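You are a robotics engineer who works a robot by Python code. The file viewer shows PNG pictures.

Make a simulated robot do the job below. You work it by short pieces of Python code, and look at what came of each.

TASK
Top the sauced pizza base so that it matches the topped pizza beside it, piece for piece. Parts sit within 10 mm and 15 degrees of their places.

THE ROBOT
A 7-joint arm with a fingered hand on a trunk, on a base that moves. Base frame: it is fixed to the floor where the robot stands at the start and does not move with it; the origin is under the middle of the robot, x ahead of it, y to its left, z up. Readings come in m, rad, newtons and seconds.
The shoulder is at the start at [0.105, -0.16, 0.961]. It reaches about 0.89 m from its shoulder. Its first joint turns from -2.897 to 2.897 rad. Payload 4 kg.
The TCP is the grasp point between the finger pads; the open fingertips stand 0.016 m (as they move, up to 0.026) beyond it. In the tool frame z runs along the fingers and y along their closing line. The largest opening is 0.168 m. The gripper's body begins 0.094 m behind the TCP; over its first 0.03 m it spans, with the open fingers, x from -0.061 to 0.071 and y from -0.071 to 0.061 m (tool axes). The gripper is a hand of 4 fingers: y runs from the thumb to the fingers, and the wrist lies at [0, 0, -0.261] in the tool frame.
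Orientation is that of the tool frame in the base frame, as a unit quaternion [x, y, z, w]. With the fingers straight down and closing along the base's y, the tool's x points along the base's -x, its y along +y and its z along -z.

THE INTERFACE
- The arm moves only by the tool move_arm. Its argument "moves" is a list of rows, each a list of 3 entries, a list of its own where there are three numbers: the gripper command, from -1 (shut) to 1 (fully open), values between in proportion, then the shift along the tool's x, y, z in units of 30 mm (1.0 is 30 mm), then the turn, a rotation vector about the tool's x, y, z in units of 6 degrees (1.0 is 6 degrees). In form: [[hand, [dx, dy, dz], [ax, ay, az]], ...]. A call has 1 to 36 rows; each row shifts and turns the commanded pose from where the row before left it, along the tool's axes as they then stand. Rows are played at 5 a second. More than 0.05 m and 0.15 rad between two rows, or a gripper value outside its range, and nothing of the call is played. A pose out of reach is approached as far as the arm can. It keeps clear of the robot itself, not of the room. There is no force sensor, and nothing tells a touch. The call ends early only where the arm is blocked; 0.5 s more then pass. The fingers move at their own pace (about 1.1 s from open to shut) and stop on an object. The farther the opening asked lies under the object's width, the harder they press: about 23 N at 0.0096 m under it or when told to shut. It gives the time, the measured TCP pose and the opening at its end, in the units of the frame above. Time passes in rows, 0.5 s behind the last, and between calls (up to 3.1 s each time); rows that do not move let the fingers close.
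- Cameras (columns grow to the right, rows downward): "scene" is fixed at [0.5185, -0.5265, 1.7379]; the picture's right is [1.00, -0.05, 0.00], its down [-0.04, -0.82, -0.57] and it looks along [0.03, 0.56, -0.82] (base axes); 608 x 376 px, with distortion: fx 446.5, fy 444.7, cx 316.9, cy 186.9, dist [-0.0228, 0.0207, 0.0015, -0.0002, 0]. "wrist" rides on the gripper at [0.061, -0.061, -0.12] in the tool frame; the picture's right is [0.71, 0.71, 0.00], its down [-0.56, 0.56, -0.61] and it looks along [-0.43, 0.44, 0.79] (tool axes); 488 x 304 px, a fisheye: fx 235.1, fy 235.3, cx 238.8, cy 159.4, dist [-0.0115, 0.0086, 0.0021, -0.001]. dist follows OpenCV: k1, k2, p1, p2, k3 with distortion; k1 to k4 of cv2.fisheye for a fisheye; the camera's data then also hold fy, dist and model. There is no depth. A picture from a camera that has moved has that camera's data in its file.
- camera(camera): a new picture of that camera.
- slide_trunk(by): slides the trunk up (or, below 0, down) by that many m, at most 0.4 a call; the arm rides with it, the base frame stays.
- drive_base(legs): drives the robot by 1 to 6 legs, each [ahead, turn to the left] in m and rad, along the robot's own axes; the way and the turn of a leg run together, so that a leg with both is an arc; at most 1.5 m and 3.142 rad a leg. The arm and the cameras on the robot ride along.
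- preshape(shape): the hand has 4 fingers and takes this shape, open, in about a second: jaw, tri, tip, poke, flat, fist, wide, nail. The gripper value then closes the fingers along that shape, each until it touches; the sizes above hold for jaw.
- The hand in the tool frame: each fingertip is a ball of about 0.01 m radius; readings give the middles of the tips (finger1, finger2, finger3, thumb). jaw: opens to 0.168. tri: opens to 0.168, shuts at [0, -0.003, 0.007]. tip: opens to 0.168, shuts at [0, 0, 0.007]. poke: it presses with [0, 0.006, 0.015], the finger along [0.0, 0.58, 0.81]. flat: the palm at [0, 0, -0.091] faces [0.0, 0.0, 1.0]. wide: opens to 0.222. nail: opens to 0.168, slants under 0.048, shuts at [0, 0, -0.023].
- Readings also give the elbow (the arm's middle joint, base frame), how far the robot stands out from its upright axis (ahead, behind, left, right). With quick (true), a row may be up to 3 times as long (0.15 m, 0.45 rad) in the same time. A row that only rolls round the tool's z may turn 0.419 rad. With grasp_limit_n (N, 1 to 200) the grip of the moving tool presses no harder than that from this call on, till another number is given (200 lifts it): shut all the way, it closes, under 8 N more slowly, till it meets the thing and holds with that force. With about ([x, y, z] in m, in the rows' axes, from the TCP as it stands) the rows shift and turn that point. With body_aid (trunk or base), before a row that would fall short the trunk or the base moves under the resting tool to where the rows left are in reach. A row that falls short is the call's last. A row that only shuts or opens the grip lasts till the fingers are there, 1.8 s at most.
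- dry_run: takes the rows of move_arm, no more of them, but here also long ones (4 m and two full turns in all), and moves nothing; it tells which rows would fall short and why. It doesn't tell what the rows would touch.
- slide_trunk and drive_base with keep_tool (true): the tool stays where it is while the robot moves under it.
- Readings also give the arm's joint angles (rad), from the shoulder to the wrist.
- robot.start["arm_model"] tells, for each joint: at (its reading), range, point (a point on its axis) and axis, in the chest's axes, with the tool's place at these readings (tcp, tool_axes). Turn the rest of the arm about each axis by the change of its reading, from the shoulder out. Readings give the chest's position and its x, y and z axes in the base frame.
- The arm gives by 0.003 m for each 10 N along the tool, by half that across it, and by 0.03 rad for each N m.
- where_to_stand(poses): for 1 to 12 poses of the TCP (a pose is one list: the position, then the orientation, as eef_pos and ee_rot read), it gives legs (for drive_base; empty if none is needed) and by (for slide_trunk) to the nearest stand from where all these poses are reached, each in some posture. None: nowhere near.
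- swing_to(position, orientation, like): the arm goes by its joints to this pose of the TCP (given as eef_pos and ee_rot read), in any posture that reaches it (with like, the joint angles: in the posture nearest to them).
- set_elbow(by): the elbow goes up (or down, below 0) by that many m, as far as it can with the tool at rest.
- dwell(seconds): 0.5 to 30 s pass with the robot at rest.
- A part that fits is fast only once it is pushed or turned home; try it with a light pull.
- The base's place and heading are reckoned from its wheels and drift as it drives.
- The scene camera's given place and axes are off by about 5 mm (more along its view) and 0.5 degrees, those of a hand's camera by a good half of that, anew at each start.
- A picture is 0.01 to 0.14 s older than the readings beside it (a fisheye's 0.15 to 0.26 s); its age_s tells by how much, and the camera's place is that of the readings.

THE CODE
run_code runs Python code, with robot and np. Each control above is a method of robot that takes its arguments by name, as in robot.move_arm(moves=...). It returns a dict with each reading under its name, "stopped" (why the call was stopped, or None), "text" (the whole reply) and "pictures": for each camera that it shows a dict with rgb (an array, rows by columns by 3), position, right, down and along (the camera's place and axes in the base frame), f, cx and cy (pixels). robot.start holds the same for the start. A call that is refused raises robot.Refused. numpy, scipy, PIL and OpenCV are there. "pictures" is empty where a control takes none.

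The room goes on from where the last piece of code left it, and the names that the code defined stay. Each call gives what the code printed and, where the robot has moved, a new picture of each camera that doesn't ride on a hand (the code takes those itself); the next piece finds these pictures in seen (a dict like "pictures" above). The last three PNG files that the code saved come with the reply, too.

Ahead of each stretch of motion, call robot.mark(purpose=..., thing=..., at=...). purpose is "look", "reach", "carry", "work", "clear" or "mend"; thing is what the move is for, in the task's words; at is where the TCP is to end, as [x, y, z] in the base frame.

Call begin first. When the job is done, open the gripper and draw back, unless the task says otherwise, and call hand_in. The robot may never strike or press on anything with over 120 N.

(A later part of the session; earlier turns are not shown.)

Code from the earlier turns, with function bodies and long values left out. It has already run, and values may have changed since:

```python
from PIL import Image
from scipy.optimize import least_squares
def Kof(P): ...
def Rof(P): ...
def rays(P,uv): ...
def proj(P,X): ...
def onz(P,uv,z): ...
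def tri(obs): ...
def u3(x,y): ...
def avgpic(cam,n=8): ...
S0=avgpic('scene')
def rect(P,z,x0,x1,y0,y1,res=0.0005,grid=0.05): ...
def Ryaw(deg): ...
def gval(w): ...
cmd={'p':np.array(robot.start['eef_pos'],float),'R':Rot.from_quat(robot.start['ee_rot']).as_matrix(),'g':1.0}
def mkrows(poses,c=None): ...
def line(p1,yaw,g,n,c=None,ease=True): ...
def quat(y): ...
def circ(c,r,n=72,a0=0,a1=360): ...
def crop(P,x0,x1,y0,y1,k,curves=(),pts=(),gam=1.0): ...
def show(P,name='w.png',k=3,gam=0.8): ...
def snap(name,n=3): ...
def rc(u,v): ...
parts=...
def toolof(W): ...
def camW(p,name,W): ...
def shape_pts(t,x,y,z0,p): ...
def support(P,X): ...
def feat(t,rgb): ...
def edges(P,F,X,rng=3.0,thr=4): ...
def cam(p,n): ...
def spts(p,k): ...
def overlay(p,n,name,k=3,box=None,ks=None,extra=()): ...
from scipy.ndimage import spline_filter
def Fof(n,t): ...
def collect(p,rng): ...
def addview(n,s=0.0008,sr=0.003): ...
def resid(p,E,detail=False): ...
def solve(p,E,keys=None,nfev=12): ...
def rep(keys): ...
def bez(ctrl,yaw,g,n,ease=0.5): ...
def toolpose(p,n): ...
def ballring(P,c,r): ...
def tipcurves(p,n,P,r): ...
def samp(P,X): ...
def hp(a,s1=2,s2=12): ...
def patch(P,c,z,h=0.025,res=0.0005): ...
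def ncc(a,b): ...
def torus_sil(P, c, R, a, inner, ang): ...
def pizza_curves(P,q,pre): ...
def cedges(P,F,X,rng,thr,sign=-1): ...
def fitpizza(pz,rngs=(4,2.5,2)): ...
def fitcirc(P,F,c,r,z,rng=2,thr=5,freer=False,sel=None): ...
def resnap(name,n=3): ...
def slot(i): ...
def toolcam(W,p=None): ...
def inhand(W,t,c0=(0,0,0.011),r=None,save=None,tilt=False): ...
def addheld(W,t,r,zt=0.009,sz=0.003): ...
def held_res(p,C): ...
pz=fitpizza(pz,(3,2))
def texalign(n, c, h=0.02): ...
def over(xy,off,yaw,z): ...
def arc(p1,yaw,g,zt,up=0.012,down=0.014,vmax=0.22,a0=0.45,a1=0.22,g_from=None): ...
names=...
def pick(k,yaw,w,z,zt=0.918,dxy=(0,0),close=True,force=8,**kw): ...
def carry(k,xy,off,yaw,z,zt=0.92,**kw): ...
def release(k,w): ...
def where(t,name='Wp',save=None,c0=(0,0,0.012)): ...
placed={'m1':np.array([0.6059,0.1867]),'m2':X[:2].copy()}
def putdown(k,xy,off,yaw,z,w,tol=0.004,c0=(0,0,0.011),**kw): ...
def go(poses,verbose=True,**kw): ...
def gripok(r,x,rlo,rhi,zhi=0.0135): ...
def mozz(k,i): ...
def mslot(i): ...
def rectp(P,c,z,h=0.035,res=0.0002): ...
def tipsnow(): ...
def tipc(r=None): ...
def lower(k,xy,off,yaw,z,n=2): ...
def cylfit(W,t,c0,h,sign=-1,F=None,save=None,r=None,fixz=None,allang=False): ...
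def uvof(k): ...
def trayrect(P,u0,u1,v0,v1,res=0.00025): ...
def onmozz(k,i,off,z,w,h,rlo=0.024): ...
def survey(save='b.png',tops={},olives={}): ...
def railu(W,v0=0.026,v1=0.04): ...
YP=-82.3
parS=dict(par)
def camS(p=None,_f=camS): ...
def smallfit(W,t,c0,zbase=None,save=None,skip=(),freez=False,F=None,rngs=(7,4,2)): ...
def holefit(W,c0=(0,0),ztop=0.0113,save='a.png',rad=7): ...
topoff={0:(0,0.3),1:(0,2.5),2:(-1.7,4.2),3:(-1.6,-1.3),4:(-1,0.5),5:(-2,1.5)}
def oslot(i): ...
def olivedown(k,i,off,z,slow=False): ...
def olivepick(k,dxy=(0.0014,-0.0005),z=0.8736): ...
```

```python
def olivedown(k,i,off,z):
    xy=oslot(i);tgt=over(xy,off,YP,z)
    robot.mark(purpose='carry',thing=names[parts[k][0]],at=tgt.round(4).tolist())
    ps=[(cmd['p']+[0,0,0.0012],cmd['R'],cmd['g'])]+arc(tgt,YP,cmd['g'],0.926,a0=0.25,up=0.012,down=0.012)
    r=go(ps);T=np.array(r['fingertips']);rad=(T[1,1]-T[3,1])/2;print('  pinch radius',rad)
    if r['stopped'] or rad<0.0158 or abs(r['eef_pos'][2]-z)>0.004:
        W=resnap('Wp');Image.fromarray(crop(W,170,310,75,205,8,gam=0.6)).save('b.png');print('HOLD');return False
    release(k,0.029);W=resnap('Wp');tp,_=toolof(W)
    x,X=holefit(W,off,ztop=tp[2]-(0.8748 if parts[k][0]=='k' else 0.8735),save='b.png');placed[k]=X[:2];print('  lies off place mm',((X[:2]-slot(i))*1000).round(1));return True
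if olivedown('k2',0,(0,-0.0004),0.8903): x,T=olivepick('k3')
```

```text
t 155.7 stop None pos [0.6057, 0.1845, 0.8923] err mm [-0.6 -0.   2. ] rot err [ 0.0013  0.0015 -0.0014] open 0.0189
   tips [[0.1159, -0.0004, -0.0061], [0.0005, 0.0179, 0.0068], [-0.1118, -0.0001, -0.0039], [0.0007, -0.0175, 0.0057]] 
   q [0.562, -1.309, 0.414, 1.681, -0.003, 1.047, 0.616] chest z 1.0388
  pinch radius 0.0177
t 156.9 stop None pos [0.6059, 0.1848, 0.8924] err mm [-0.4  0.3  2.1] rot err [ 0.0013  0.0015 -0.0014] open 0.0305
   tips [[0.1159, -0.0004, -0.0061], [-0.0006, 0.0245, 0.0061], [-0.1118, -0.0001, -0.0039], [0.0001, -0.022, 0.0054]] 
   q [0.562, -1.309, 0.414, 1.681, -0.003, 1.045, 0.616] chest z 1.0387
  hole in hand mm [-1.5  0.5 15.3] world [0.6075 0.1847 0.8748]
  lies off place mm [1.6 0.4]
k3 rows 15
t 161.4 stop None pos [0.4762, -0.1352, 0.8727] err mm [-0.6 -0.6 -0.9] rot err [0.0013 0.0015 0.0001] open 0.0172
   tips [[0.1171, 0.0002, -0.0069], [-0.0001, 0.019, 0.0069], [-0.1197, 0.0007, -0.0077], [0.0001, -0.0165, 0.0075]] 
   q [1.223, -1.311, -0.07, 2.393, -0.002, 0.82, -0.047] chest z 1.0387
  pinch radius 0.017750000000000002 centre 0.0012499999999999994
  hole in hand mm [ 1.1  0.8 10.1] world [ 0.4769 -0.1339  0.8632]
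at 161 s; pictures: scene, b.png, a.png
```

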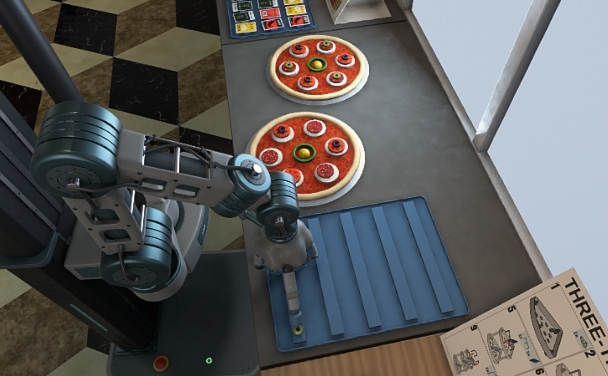

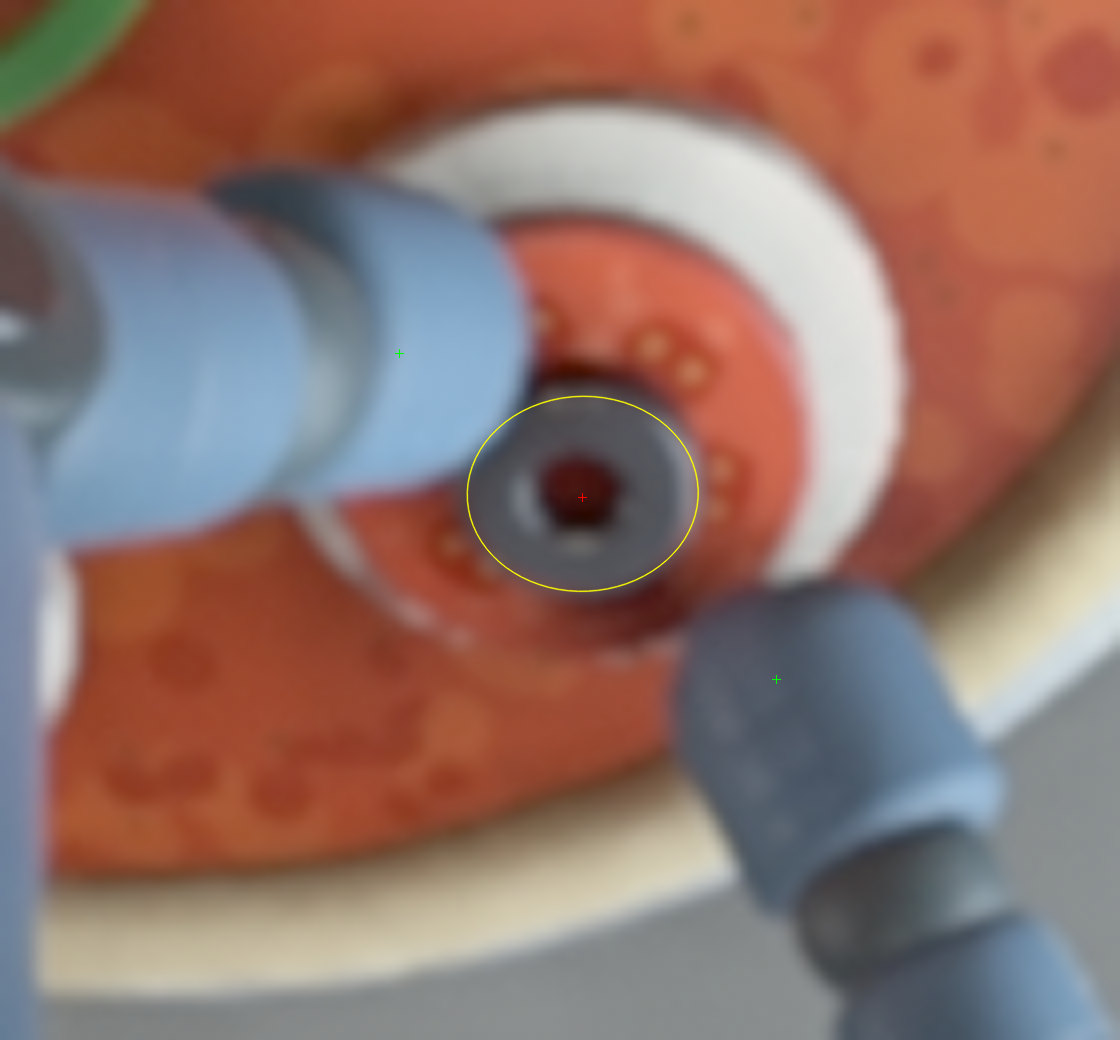

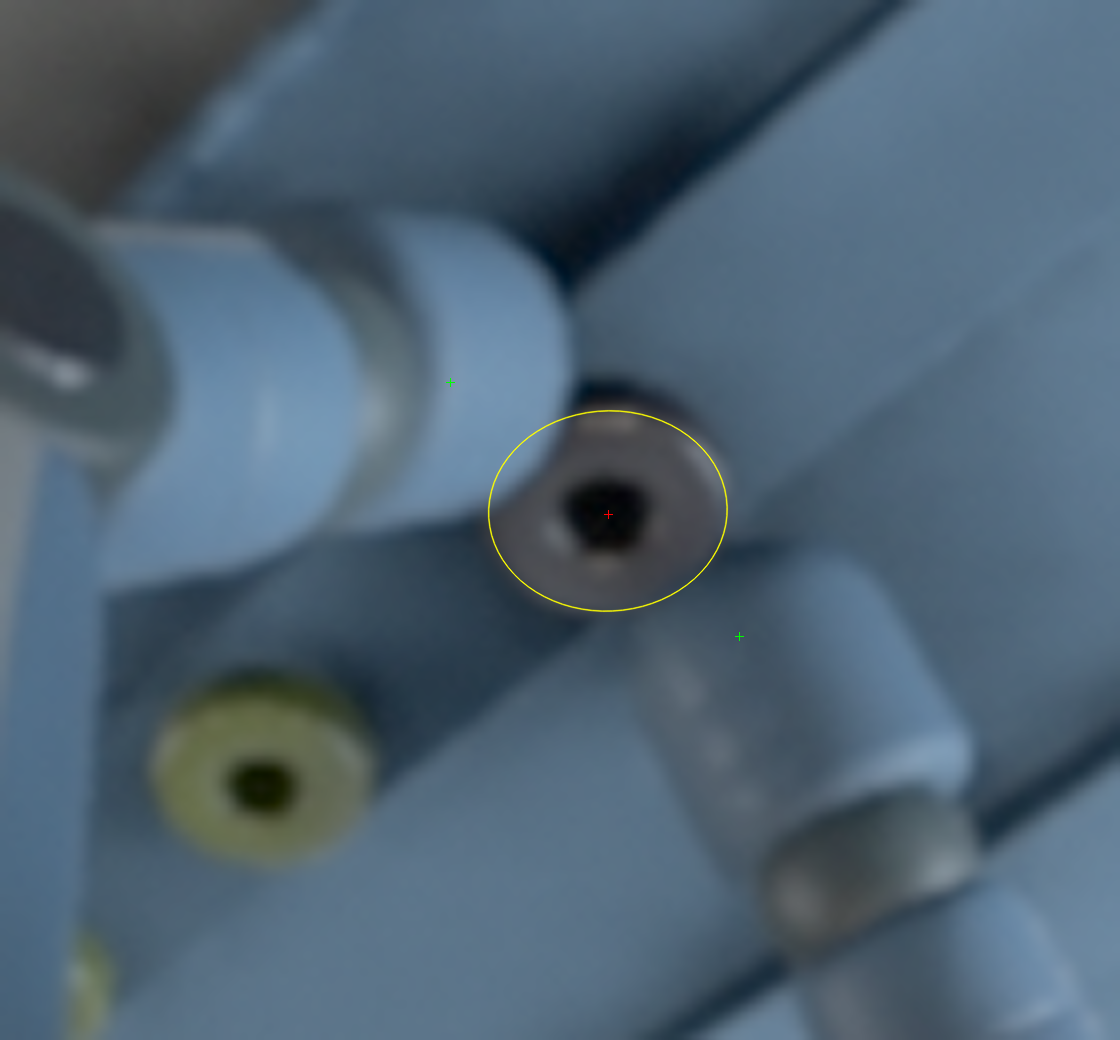

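```python
if olivedown('k3',4,(0.0007,0.0012),0.8903): x,T=olivepick('g1',dxy=(0.0016,0.0))
```

```text
t 164.2 stop None pos [0.4893, 0.0958, 0.8921] err mm [-1.1  0.4  1.8] rot err [ 0.0013  0.0015 -0.0014] open 0.0156
   tips [[0.1109, -0.0001, -0.0033], [-0.0001, 0.019, 0.0069], [-0.116, -0.0007, -0.0065], [0.0001, -0.0162, 0.007]] 
   q [0.689, -1.501, -0.014, 2.251, -0.002, 0.902, 0.679] chest z 1.0389
  pinch radius 0.017599999999999998
t 165.7 stop None pos [0.4889, 0.096, 0.8901] err mm [-1.5  0.6 -0.2] rot err [ 0.0015 -0.0013  0.0001] open 0.033
   tips [[0.1245, -0.0003, -0.0111], [-0.0006, 0.0274, 0.0071], [-0.1233, 0.0002, -0.0126], [-0.0008, -0.0242, 0.0058]] 
   q [0.691, -1.504, -0.01, 2.258, 0.0, 0.894, 0.679] chest z 1.0386
  hole in hand mm [ 0.3  5.2 13.8] world [0.4955 0.0964 0.8748]
  lies off place mm [3.5 0.5]
g1 rows 13
t 169.7 stop None pos [0.4818, -0.1786, 0.8745] err mm [-1.4 -1.   0.9] rot err [0.0013 0.0015 0.0001] open 0.0177
   tips [[0.1192, -0.0008, -0.009], [0.0001, 0.0184, 0.0076], [-0.1206, 0.0001, -0.0105], [-0.0001, -0.0187, 0.0057]] 
   q [1.288, -1.223, -0.016, 2.332, -0.002, 0.826, -0.197] chest z 1.0386
  pinch radius 0.01855 centre -0.00015000000000000083
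  hole in hand mm [-0.1 -0.7  9.3] world [ 0.4812 -0.1788  0.8632]
at 170 s; pictures: scene, b.png, a.png
```

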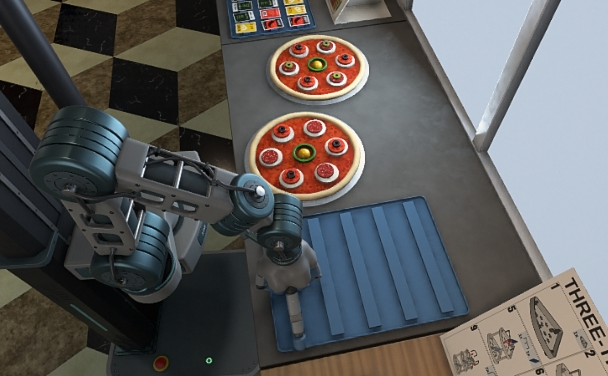

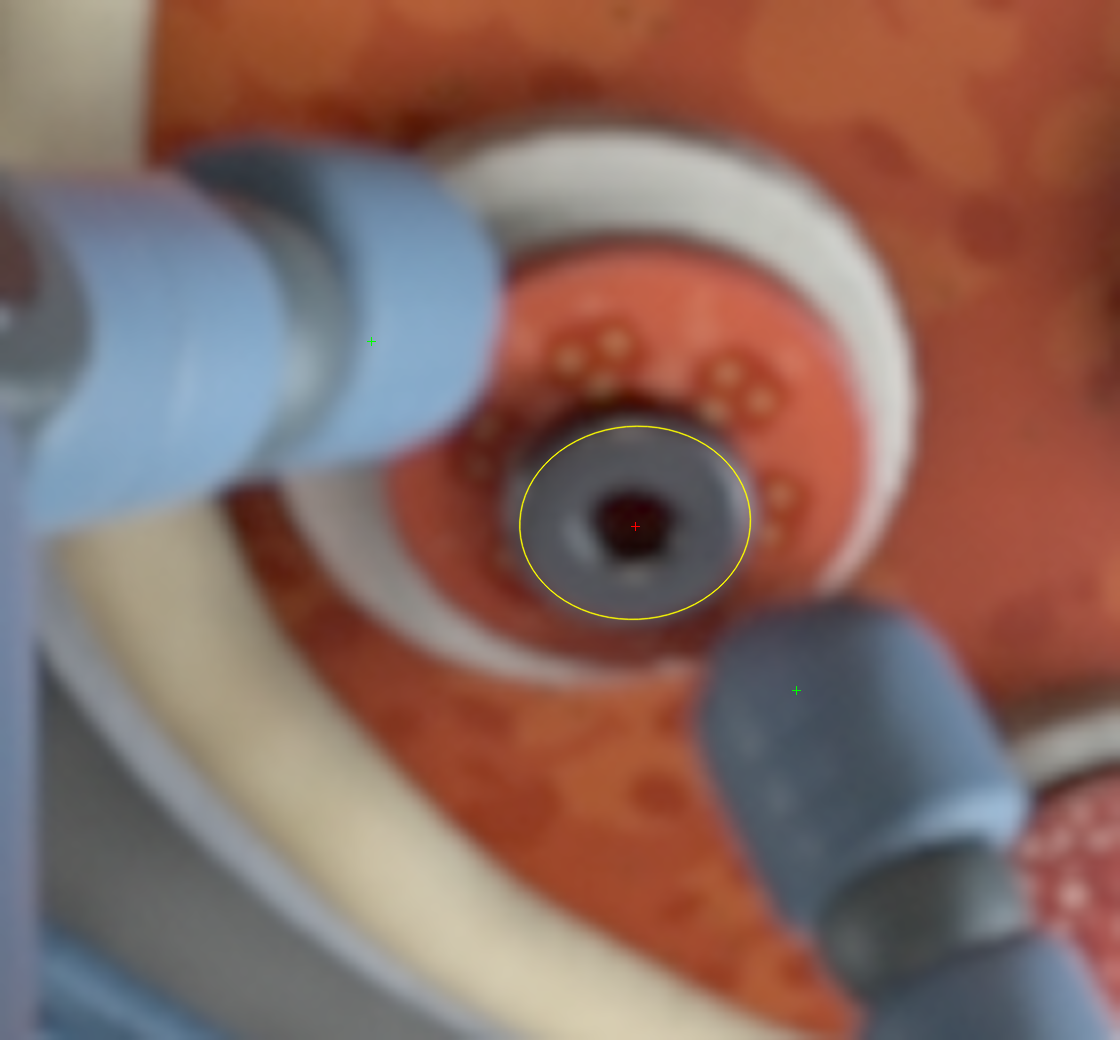

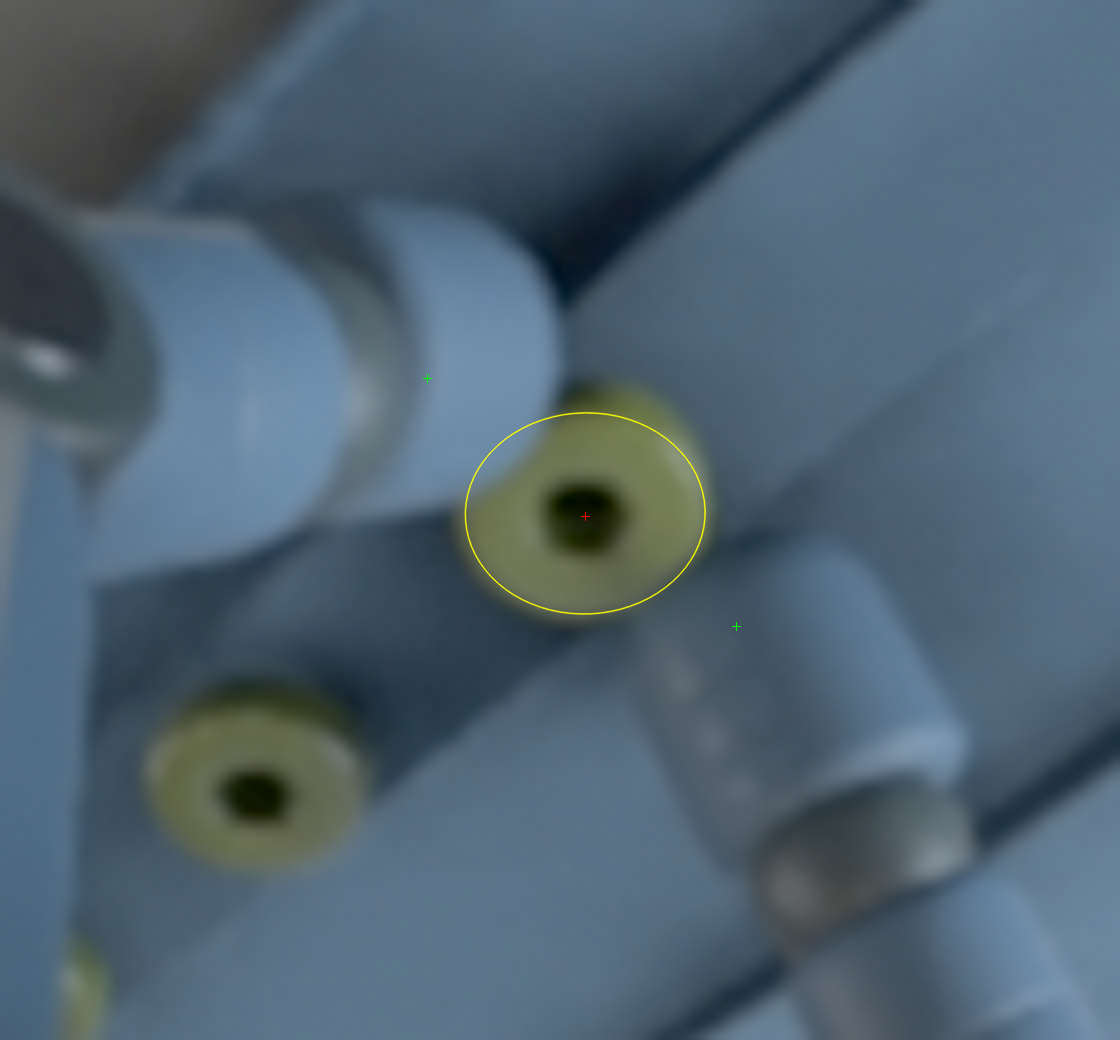

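```python
PS,sv=survey(tops={0:'t',4:'t',2:'t',1:'s',3:'s',5:'s'})
```

```text
noise 1.079192805110901
slot 0 mozz [0.1 2. ] fit 0.01/72 | t [-0.2  0.3] fit 0.07/24
slot 1 mozz [0.4 1.9] fit 0.01/72 | s [-0.2  2.6] fit 0.09/24
slot 2 mozz [-0.8 -0.3] fit 0.00/69 | t [-2.9  4.3] fit 0.08/16
slot 3 mozz [-0.3  1.2] fit 0.24/72 | s [-2.7 -0.4] fit 0.14/24
slot 4 mozz [-2.2 -0. ] fit 0.02/72 | t [-3.   1.9] fit 0.09/20
slot 5 mozz [ 0.9 -0.7] fit 0.02/72 | s [-2.   1.6] fit 0.11/24
at 170 s; pictures: b.png
```

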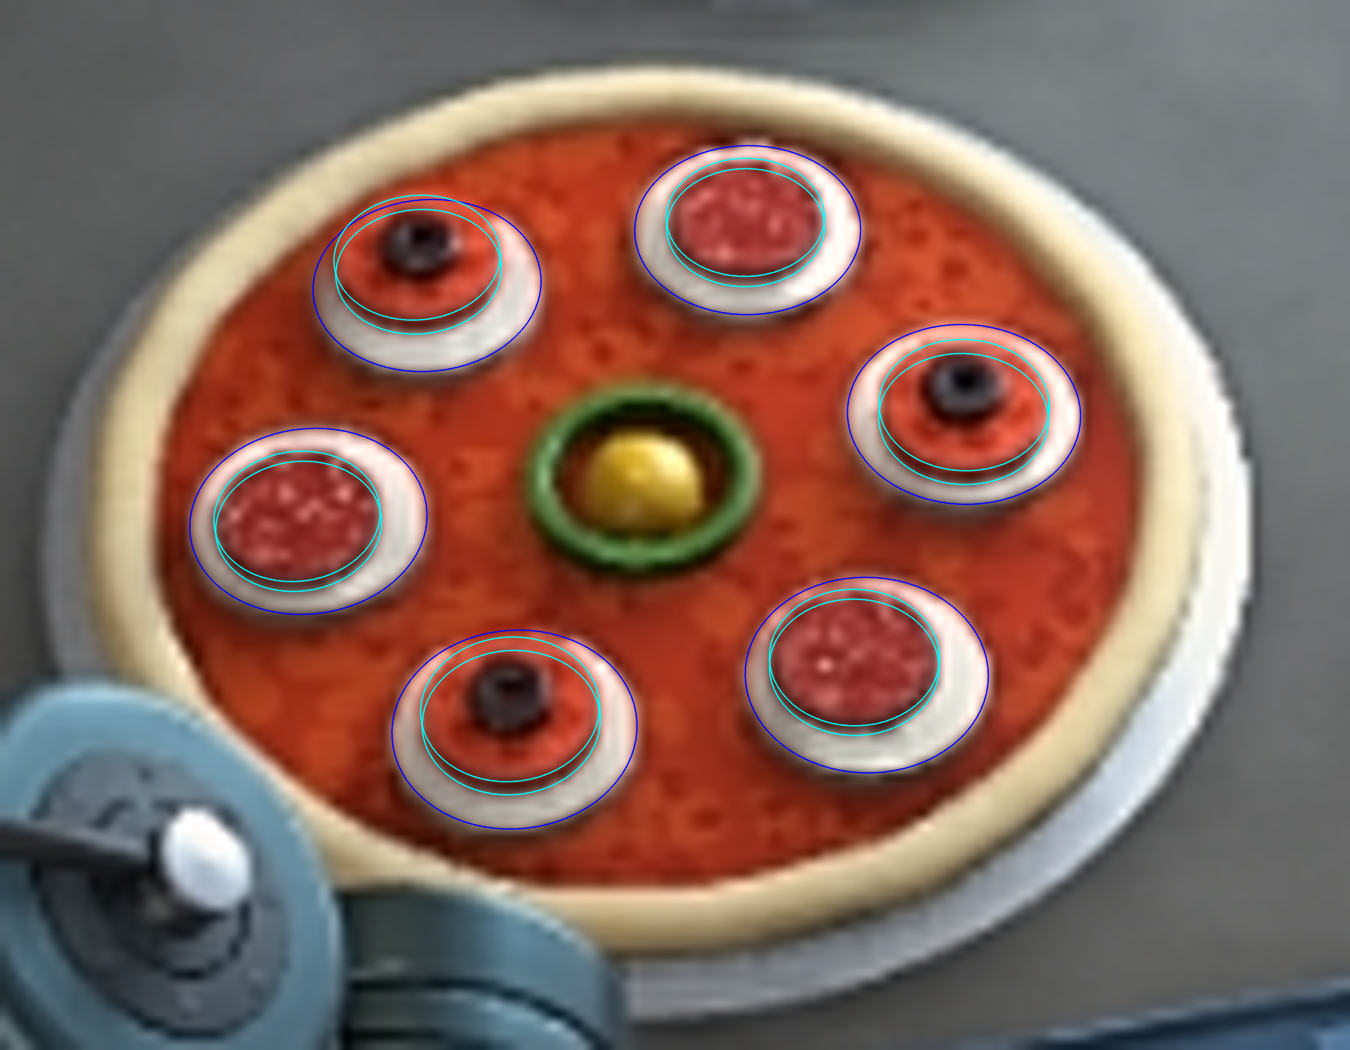

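```python
topoff[3]=(0,-0.4);topoff[5]=(-1,1.6)
if olivedown('g1',1,(0.0,-0.0002),0.8910): x,T=olivepick('g2',dxy=(0.0016,0.0))
```

```text
t 173.6 stop None pos [0.5578, 0.2518, 0.8913] err mm [2.7 0.2 0.3] rot err [0.     0.     0.0001] open 0.0149
   tips [[0.111, -0.0001, -0.003], [0.0001, 0.0184, 0.0076], [-0.1109, -0.0002, -0.0028], [0.0004, -0.0161, 0.0065]] 
   q [0.391, -1.326, 0.379, 1.74, -0.002, 1.023, 0.803] chest z 1.0393
  pinch radius 0.01725
t 174.9 stop None pos [0.5578, 0.2519, 0.8912] err mm [2.7 0.3 0.2] rot err [0.0013 0.0015 0.0001] open 0.0301
   tips [[0.1224, 0.0001, -0.012], [0.0, 0.0241, 0.0063], [-0.1231, 0.0003, -0.0116], [0.0, -0.0255, 0.0066]] 
   q [0.393, -1.326, 0.379, 1.742, -0.002, 1.021, 0.801] chest z 1.0393
  hole in hand mm [-2.8  2.3 17.8] world [0.5596 0.2495 0.8735]
  lies off place mm [ 4.6 -0.5]
g2 rows 18
t 179.8 stop None pos [0.4877, -0.221, 0.8717] err mm [-1.1  0.4 -1.9] rot err [0.0013 0.0015 0.0001] open 0.0179
   tips [[0.1197, 0.0002, -0.0094], [0.0004, 0.0198, 0.0057], [-0.1199, 0.0004, -0.0089], [0.0001, -0.0168, 0.0072]] 
   q [1.33, -1.122, 0.049, 2.258, -0.002, 0.834, -0.34] chest z 1.0387
  pinch radius 0.0183 centre 0.0015000000000000013
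  hole in hand mm [-1.   0.6  8.9] world [ 0.4892 -0.2198  0.8632]
at 180 s; pictures: scene, b.png, a.png
```

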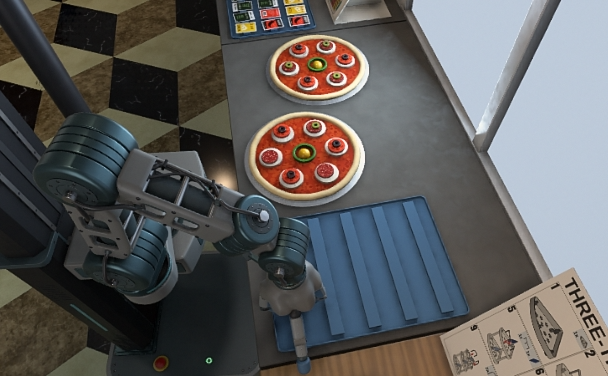

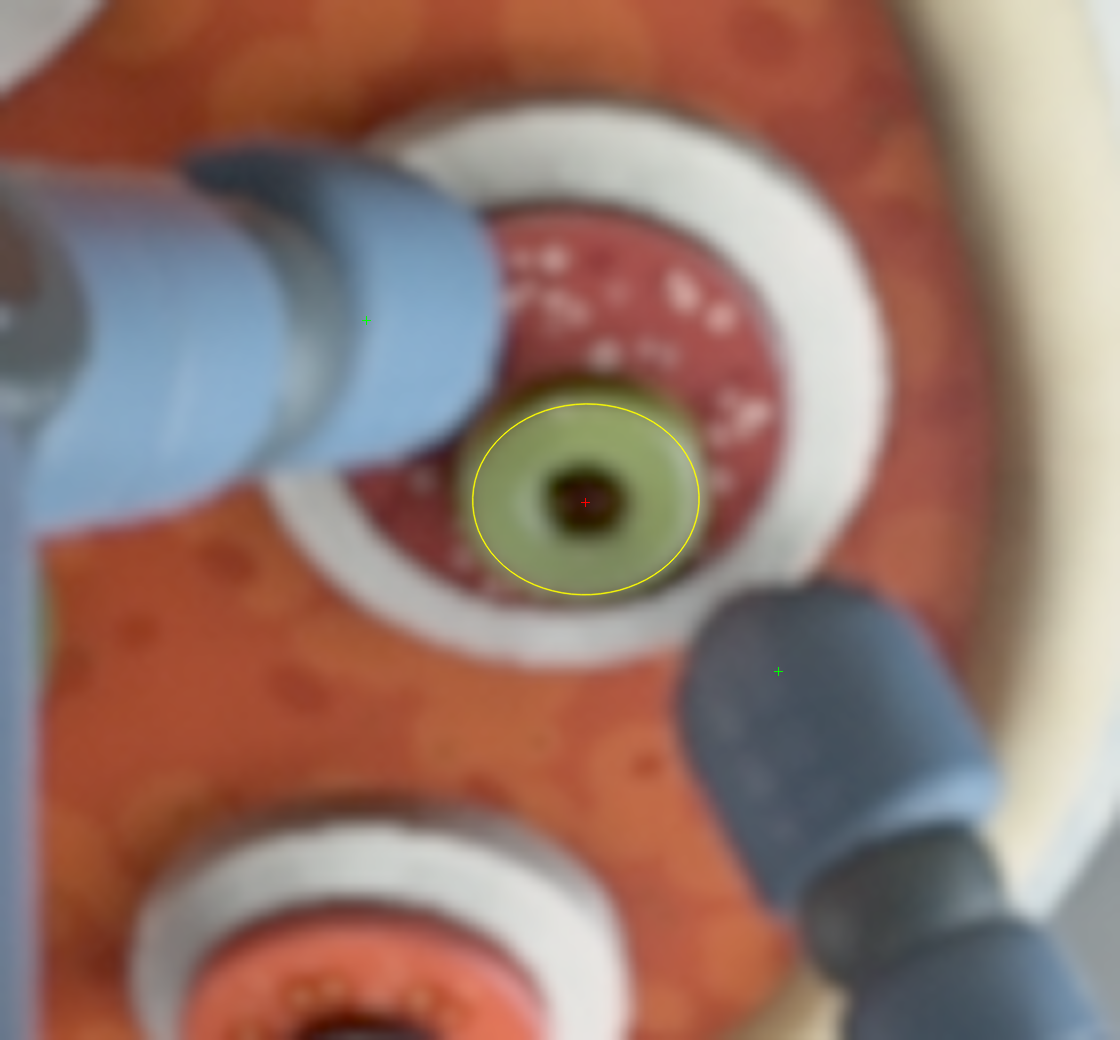

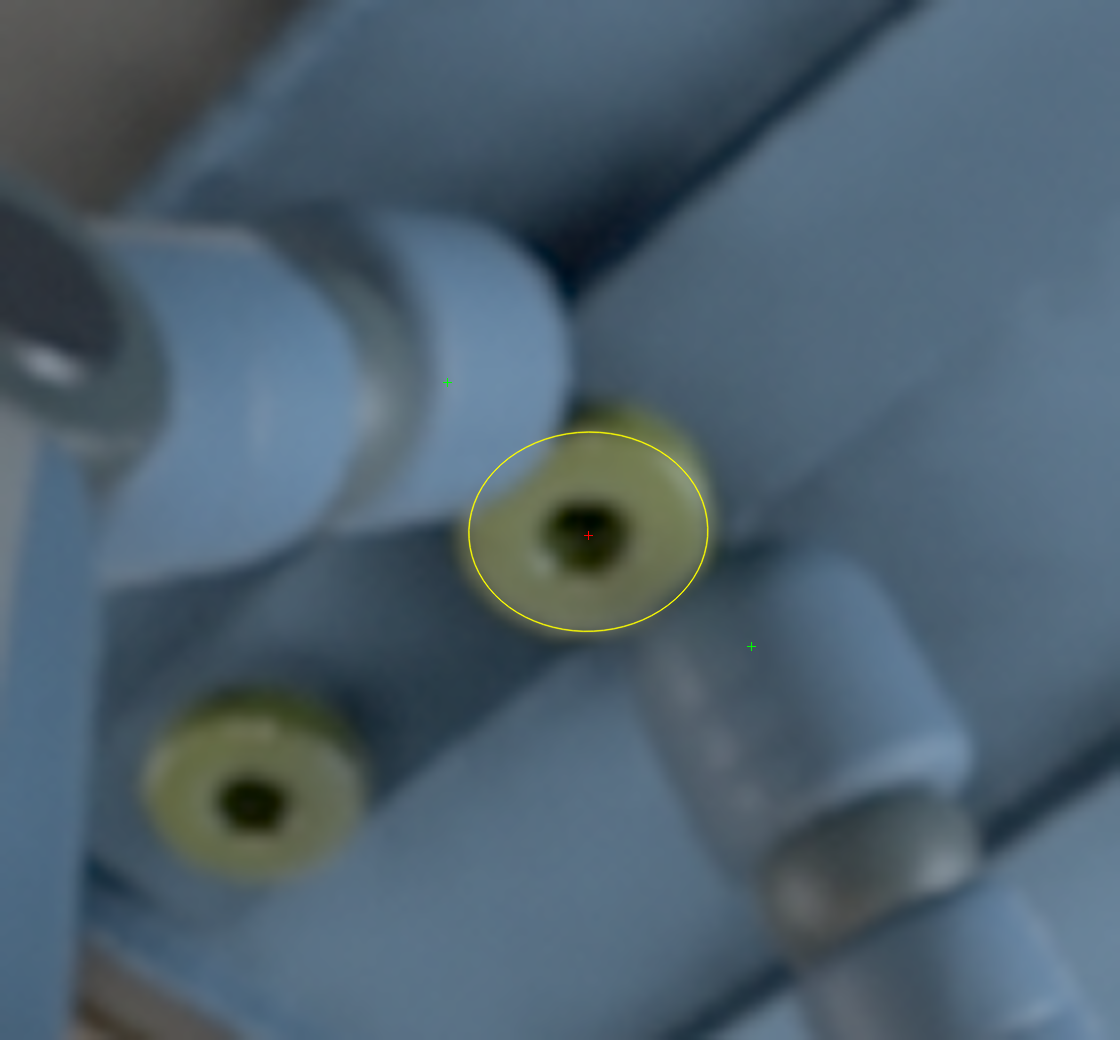

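```python
if olivedown('g2',3,(-0.0012,0.0014),0.8910): x,T=olivepick('g3',dxy=(0.0018,-0.0004))
```

```text
t 183.3 stop None pos [0.4388, 0.1618, 0.8909] err mm [-0.7 -0.7 -0.1] rot err [-0.0002  0.0028 -0.0028] open 0.0157
   tips [[0.111, 0.0, -0.003], [0.0, 0.0195, 0.0063], [-0.1121, 0.0, -0.0032], [0.0001, -0.0168, 0.0072]] 
   q [0.487, -1.585, -0.038, 2.285, -0.002, 0.895, 0.965] chest z 1.0388
  pinch radius 0.01815
t 184.6 stop None pos [0.4401, 0.1616, 0.8891] err mm [ 0.6 -0.9 -1.9] rot err [ 0.0013  0.0015 -0.0028] open 0.0298
   tips [[0.1243, -0.0002, -0.0125], [0.0003, 0.0237, 0.0067], [-0.1228, 0.0001, -0.0115], [-0.0002, -0.0252, 0.0073]] 
   q [0.489, -1.585, -0.037, 2.29, -0.002, 0.888, 0.963] chest z 1.0387
  hole in hand mm [-2.5  1.  15. ] world [0.443  0.161  0.8735]
  lies off place mm [ 1.9 -0.7]
g3 rows 17
t 189.1 stop None pos [0.4959, -0.266, 0.873] err mm [ 1.1 -0.4 -0.6] rot err [ 0.0013  0.0015 -0.0028] open 0.0175
   tips [[0.1188, -0.0005, -0.0091], [-0.0004, 0.0174, 0.0067], [-0.1181, 0.0002, -0.0076], [0.0002, -0.0188, 0.0061]] 
   q [1.326, -0.981, 0.115, 2.178, -0.002, 0.85, -0.478] chest z 1.0388
  pinch radius 0.018099999999999998 centre -0.000700000000000001
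  hole in hand mm [ 0.2 -1.   9.6] world [ 0.4951 -0.2643  0.8632]
at 189 s; pictures: scene, b.png, a.png
```

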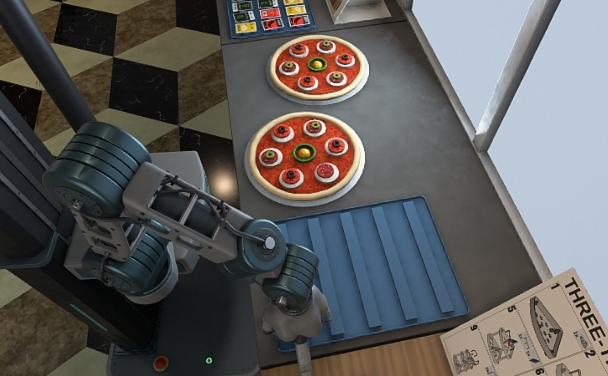

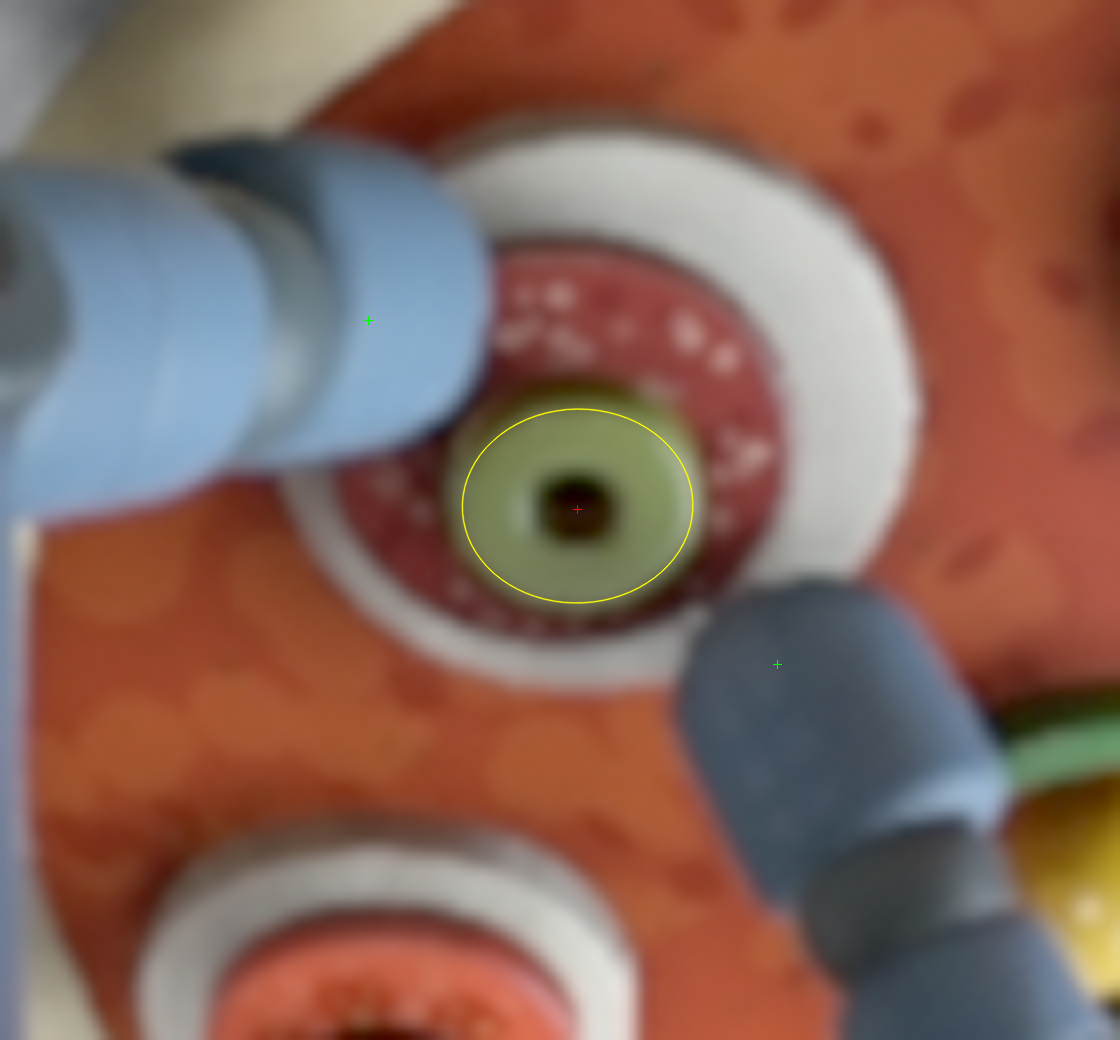

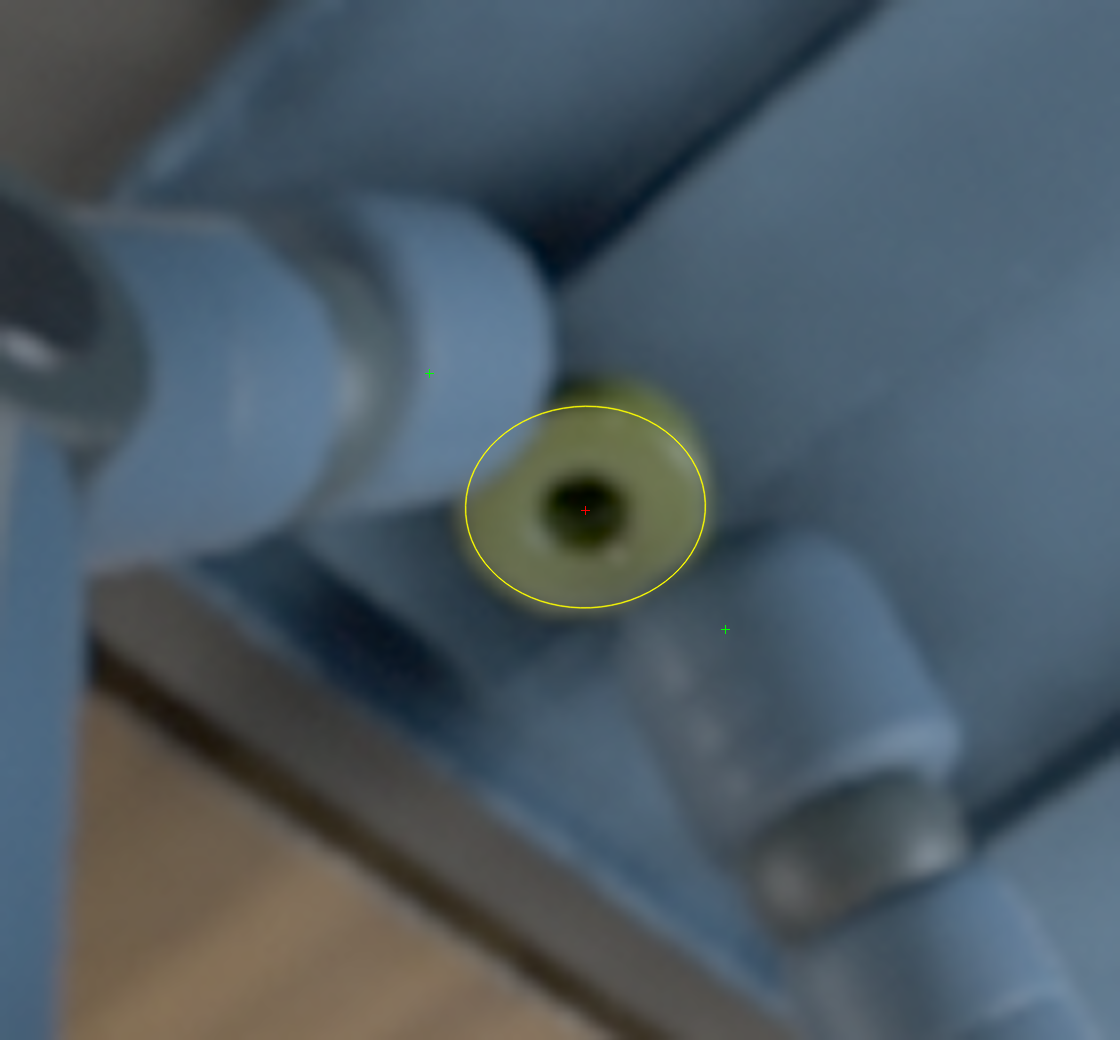

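```python
print(olivedown('g3',5,(0.0,-0.0003),0.8912))
```

```text
t 192.5 stop None pos [0.576, 0.1069, 0.8902] err mm [ 1.8 -1.4 -1. ] rot err [-0.0002  0.0028 -0.0056] open 0.0167
   tips [[0.1111, 0.0, -0.0024], [-0.0004, 0.0174, 0.0067], [-0.1115, 0.0002, -0.0037], [0.0003, -0.0192, 0.0071]] 
   q [0.656, -1.309, 0.218, 1.969, -0.002, 0.956, 0.52] chest z 1.0386
  pinch radius 0.018299999999999997
t 193.8 stop None pos [0.5761, 0.1063, 0.8898] err mm [ 1.9 -2.  -1.4] rot err [ 0.0013  0.0015 -0.0028] open 0.0296
   tips [[0.1222, 0.0003, -0.0119], [0.0001, 0.0244, 0.0072], [-0.1229, 0.0002, -0.0115], [-0.0002, -0.0252, 0.0076]] 
   q [0.658, -1.309, 0.218, 1.972, -0.002, 0.951, 0.52] chest z 1.0384
  hole in hand mm [-0.9  0.3 15.6] world [0.5765 0.1068 0.8735]
  lies off place mm [ 2.  -0.5]
True
at 194 s; pictures: scene, b.png
```

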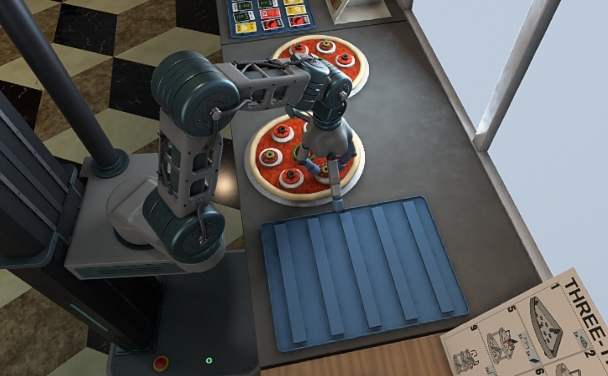

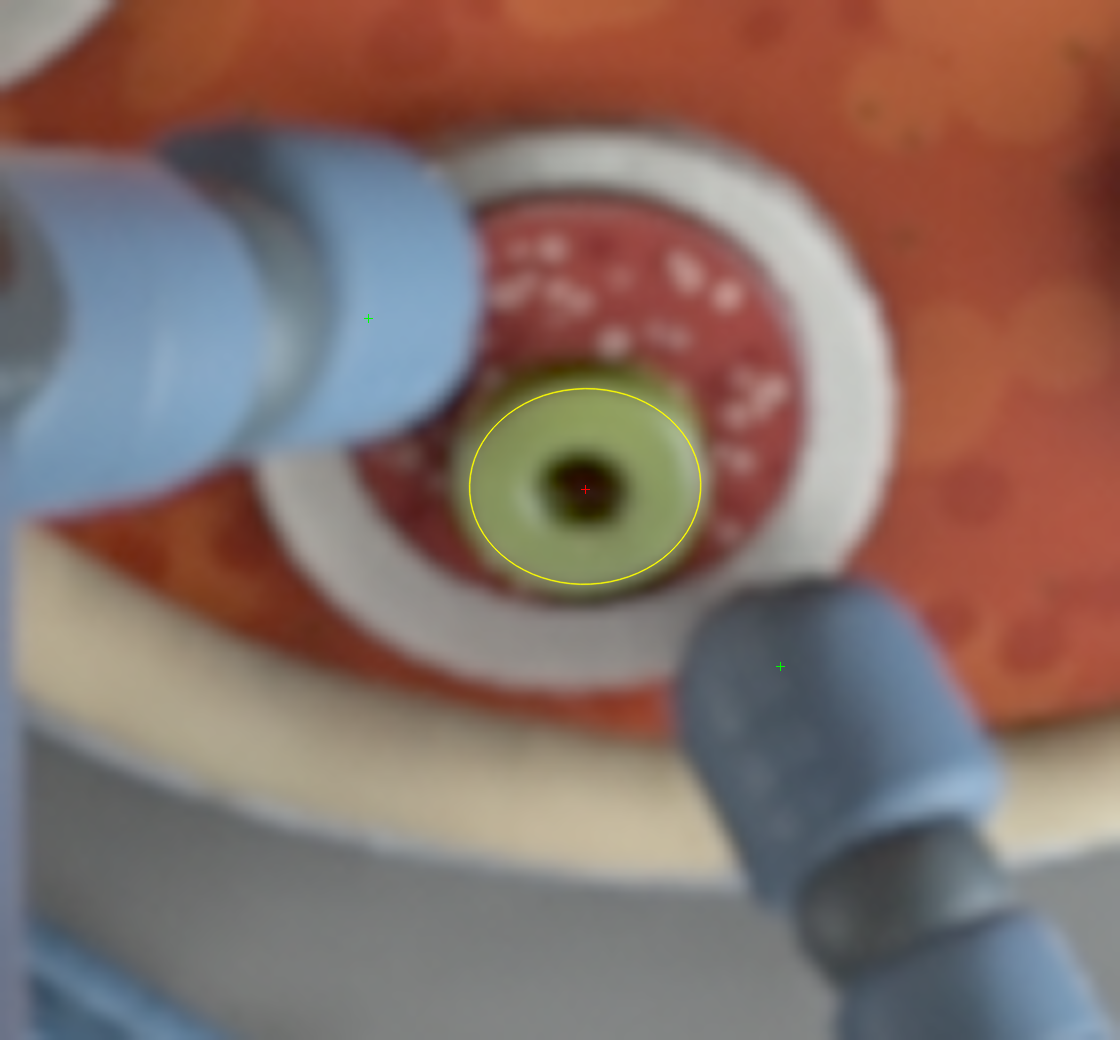

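```python
p0=cmd['p'].copy();p1=np.array([0.50,-0.27,0.99])
robot.mark(purpose='clear',thing='topped pizza base',at=p1.tolist())
ps=bez([p0,p0+[0,0,0.07],p0+[0,0,0.10],p1+[0.02,0.12,0],p1],YP,1.0,13,ease=0.6)
g0=cmd['g'];ps=[(p,R,g0 if i<2 else g0+(1-g0)*min(1,(i-1)/8)) for i,(p,R,g) in enumerate(ps)]
r=go(ps)
```

```text
t 196.9 stop None pos [0.4989, -0.2712, 0.9884] err mm [-1.1 -1.2 -1.6] rot err [ 0.0043 -0.0011 -0.0014] open 0.168
   tips [[0.1239, -0.0003, -0.012], [0.0005, 0.0924, 0.0074], [-0.1239, 0.0001, -0.0123], [0.0001, -0.0935, 0.0067]] 
   q [1.328, -0.967, -0.042, 1.923, -0.01, 1.26, -0.485] chest z 1.0383
at 197 s; pictures: scene
```

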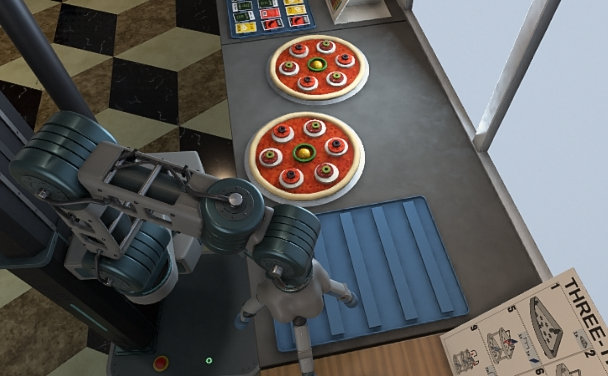

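```python
PS,sv=survey(tops={0:'t',4:'t',2:'t',1:'s',3:'s',5:'s'})
im=np.asarray(PS['rgb'],float);zs=pz['zs'];Bs=np.array([pz['Bx'],pz['By']]);Ms=np.array([pz['Mx'],pz['My']])+[0.0006,0.001]
def olivec(C,i):
    a=np.radians(7.8+60*i);c0=C+0.0832*np.array([np.cos(a),np.sin(a)]);h=0.0115 if i%2==0 else 0.010
    F=spline_filter(-im[...,0] if i%2==0 else im[...,1]-im[...,0],3,mode='nearest');c=c0.copy()
    X=lambda c:np.vstack([circ([*c,zs+h+0.001],0.0102,48),circ([*c,zs+h+0.006],0.0102,48)])
    for rng in (3,2,1.5):
        e=edges(PS,F,X(c),rng,6);c=least_squares(lambda c:support(PS,X(c))[0][e[:,0].astype(int)]-e[:,1],c,loss='cauchy',f_scale=0.4,x_scale=0.002).x
    return ((c-c0)*1000).round(1)
for i in range(6): print('olive',i,'base',olivec(Bs,i),'model',olivec(Ms,i))
for nm,C in (('base',Bs),('model',Ms)):
    c,r_,m,n=fitcirc(PS,im[...,1]-im[...,0],C,0.031,zs+0.004,freer=True);s='%s ring %s'%(nm,((c-C)*1000).round(1))
    F=spline_filter(im[...,1]+0.3*im[...,0]-im[...,2],3,mode='nearest');c=C.copy();X=lambda c:shape_pts('y',*c,zs,parS)
    for rng in (3,2,1.5):
        e=edges(PS,F,X(c),rng,10);c=least_squares(lambda c:support(PS,X(c))[0][e[:,0].astype(int)]-e[:,1],c,loss='cauchy',f_scale=0.4,x_scale=0.002).x
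    print(s,'yellow',((c-C)*1000).round(1))
a=rect(PS,zs+0.008,Ms[0]-0.16,Ms[0]+0.16,Ms[1]-0.16,Ms[1]+0.16,0.0004,0)[:800,:800];b=rect(PS,zs+0.008,Bs[0]-0.16,Bs[0]+0.16,Bs[1]-0.16,Bs[1]+0.16,0.0004,0)[:800,:800]
Image.fromarray(np.hstack([a,b])).save('a.png')
d=np.abs(im*S0['rgb'][150:190,400:460].mean()/im[150:190,400:460].mean()-S0['rgb']).mean(2)
Image.fromarray(np.clip(d*4,0,255).astype(np.uint8)).resize((1216,752)).save('c.png')
```

```text
noise 1.081987802816775
slot 0 mozz [-0.1  1.9] fit 0.01/72 | t [-0.2  0.3] fit 0.07/24
slot 1 mozz [0.3 1.8] fit 0.02/72 | s [-1.2  2.6] fit 0.11/24
slot 2 mozz [-0.8 -0.3] fit 0.01/69 | t [-2.9  4.3] fit 0.08/16
slot 3 mozz [-0.6  1.2] fit 0.21/72 | s [-3.1 -0.4] fit 0.12/24
slot 4 mozz [-2.3  0. ] fit 0.02/72 | t [-3.   1.9] fit 0.10/20
slot 5 mozz [ 0.6 -0.9] fit 0.02/69 | s [-3.   1.7] fit 0.11/24
olive 0 base [-1.  2.] model [-0.4  2.2]
olive 1 base [2.8 3.6] model [0.5 3.5]
olive 2 base [-2.7  4.3] model [-0.5  1.6]
olive 3 base [-1.8  1.1] model [-0.5  4.1]
olive 4 base [-3.2  1.9] model [-1.4  1.7]
olive 5 base [-0.5  1.6] model [-0.1  3.6]
base ring [ 0.6 -0.9] yellow [ 0.8 -0.7]
model ring [-0.1  0.4] yellow [-0.2 -0.5]
at 197 s; pictures: b.png, a.png, c.png
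```

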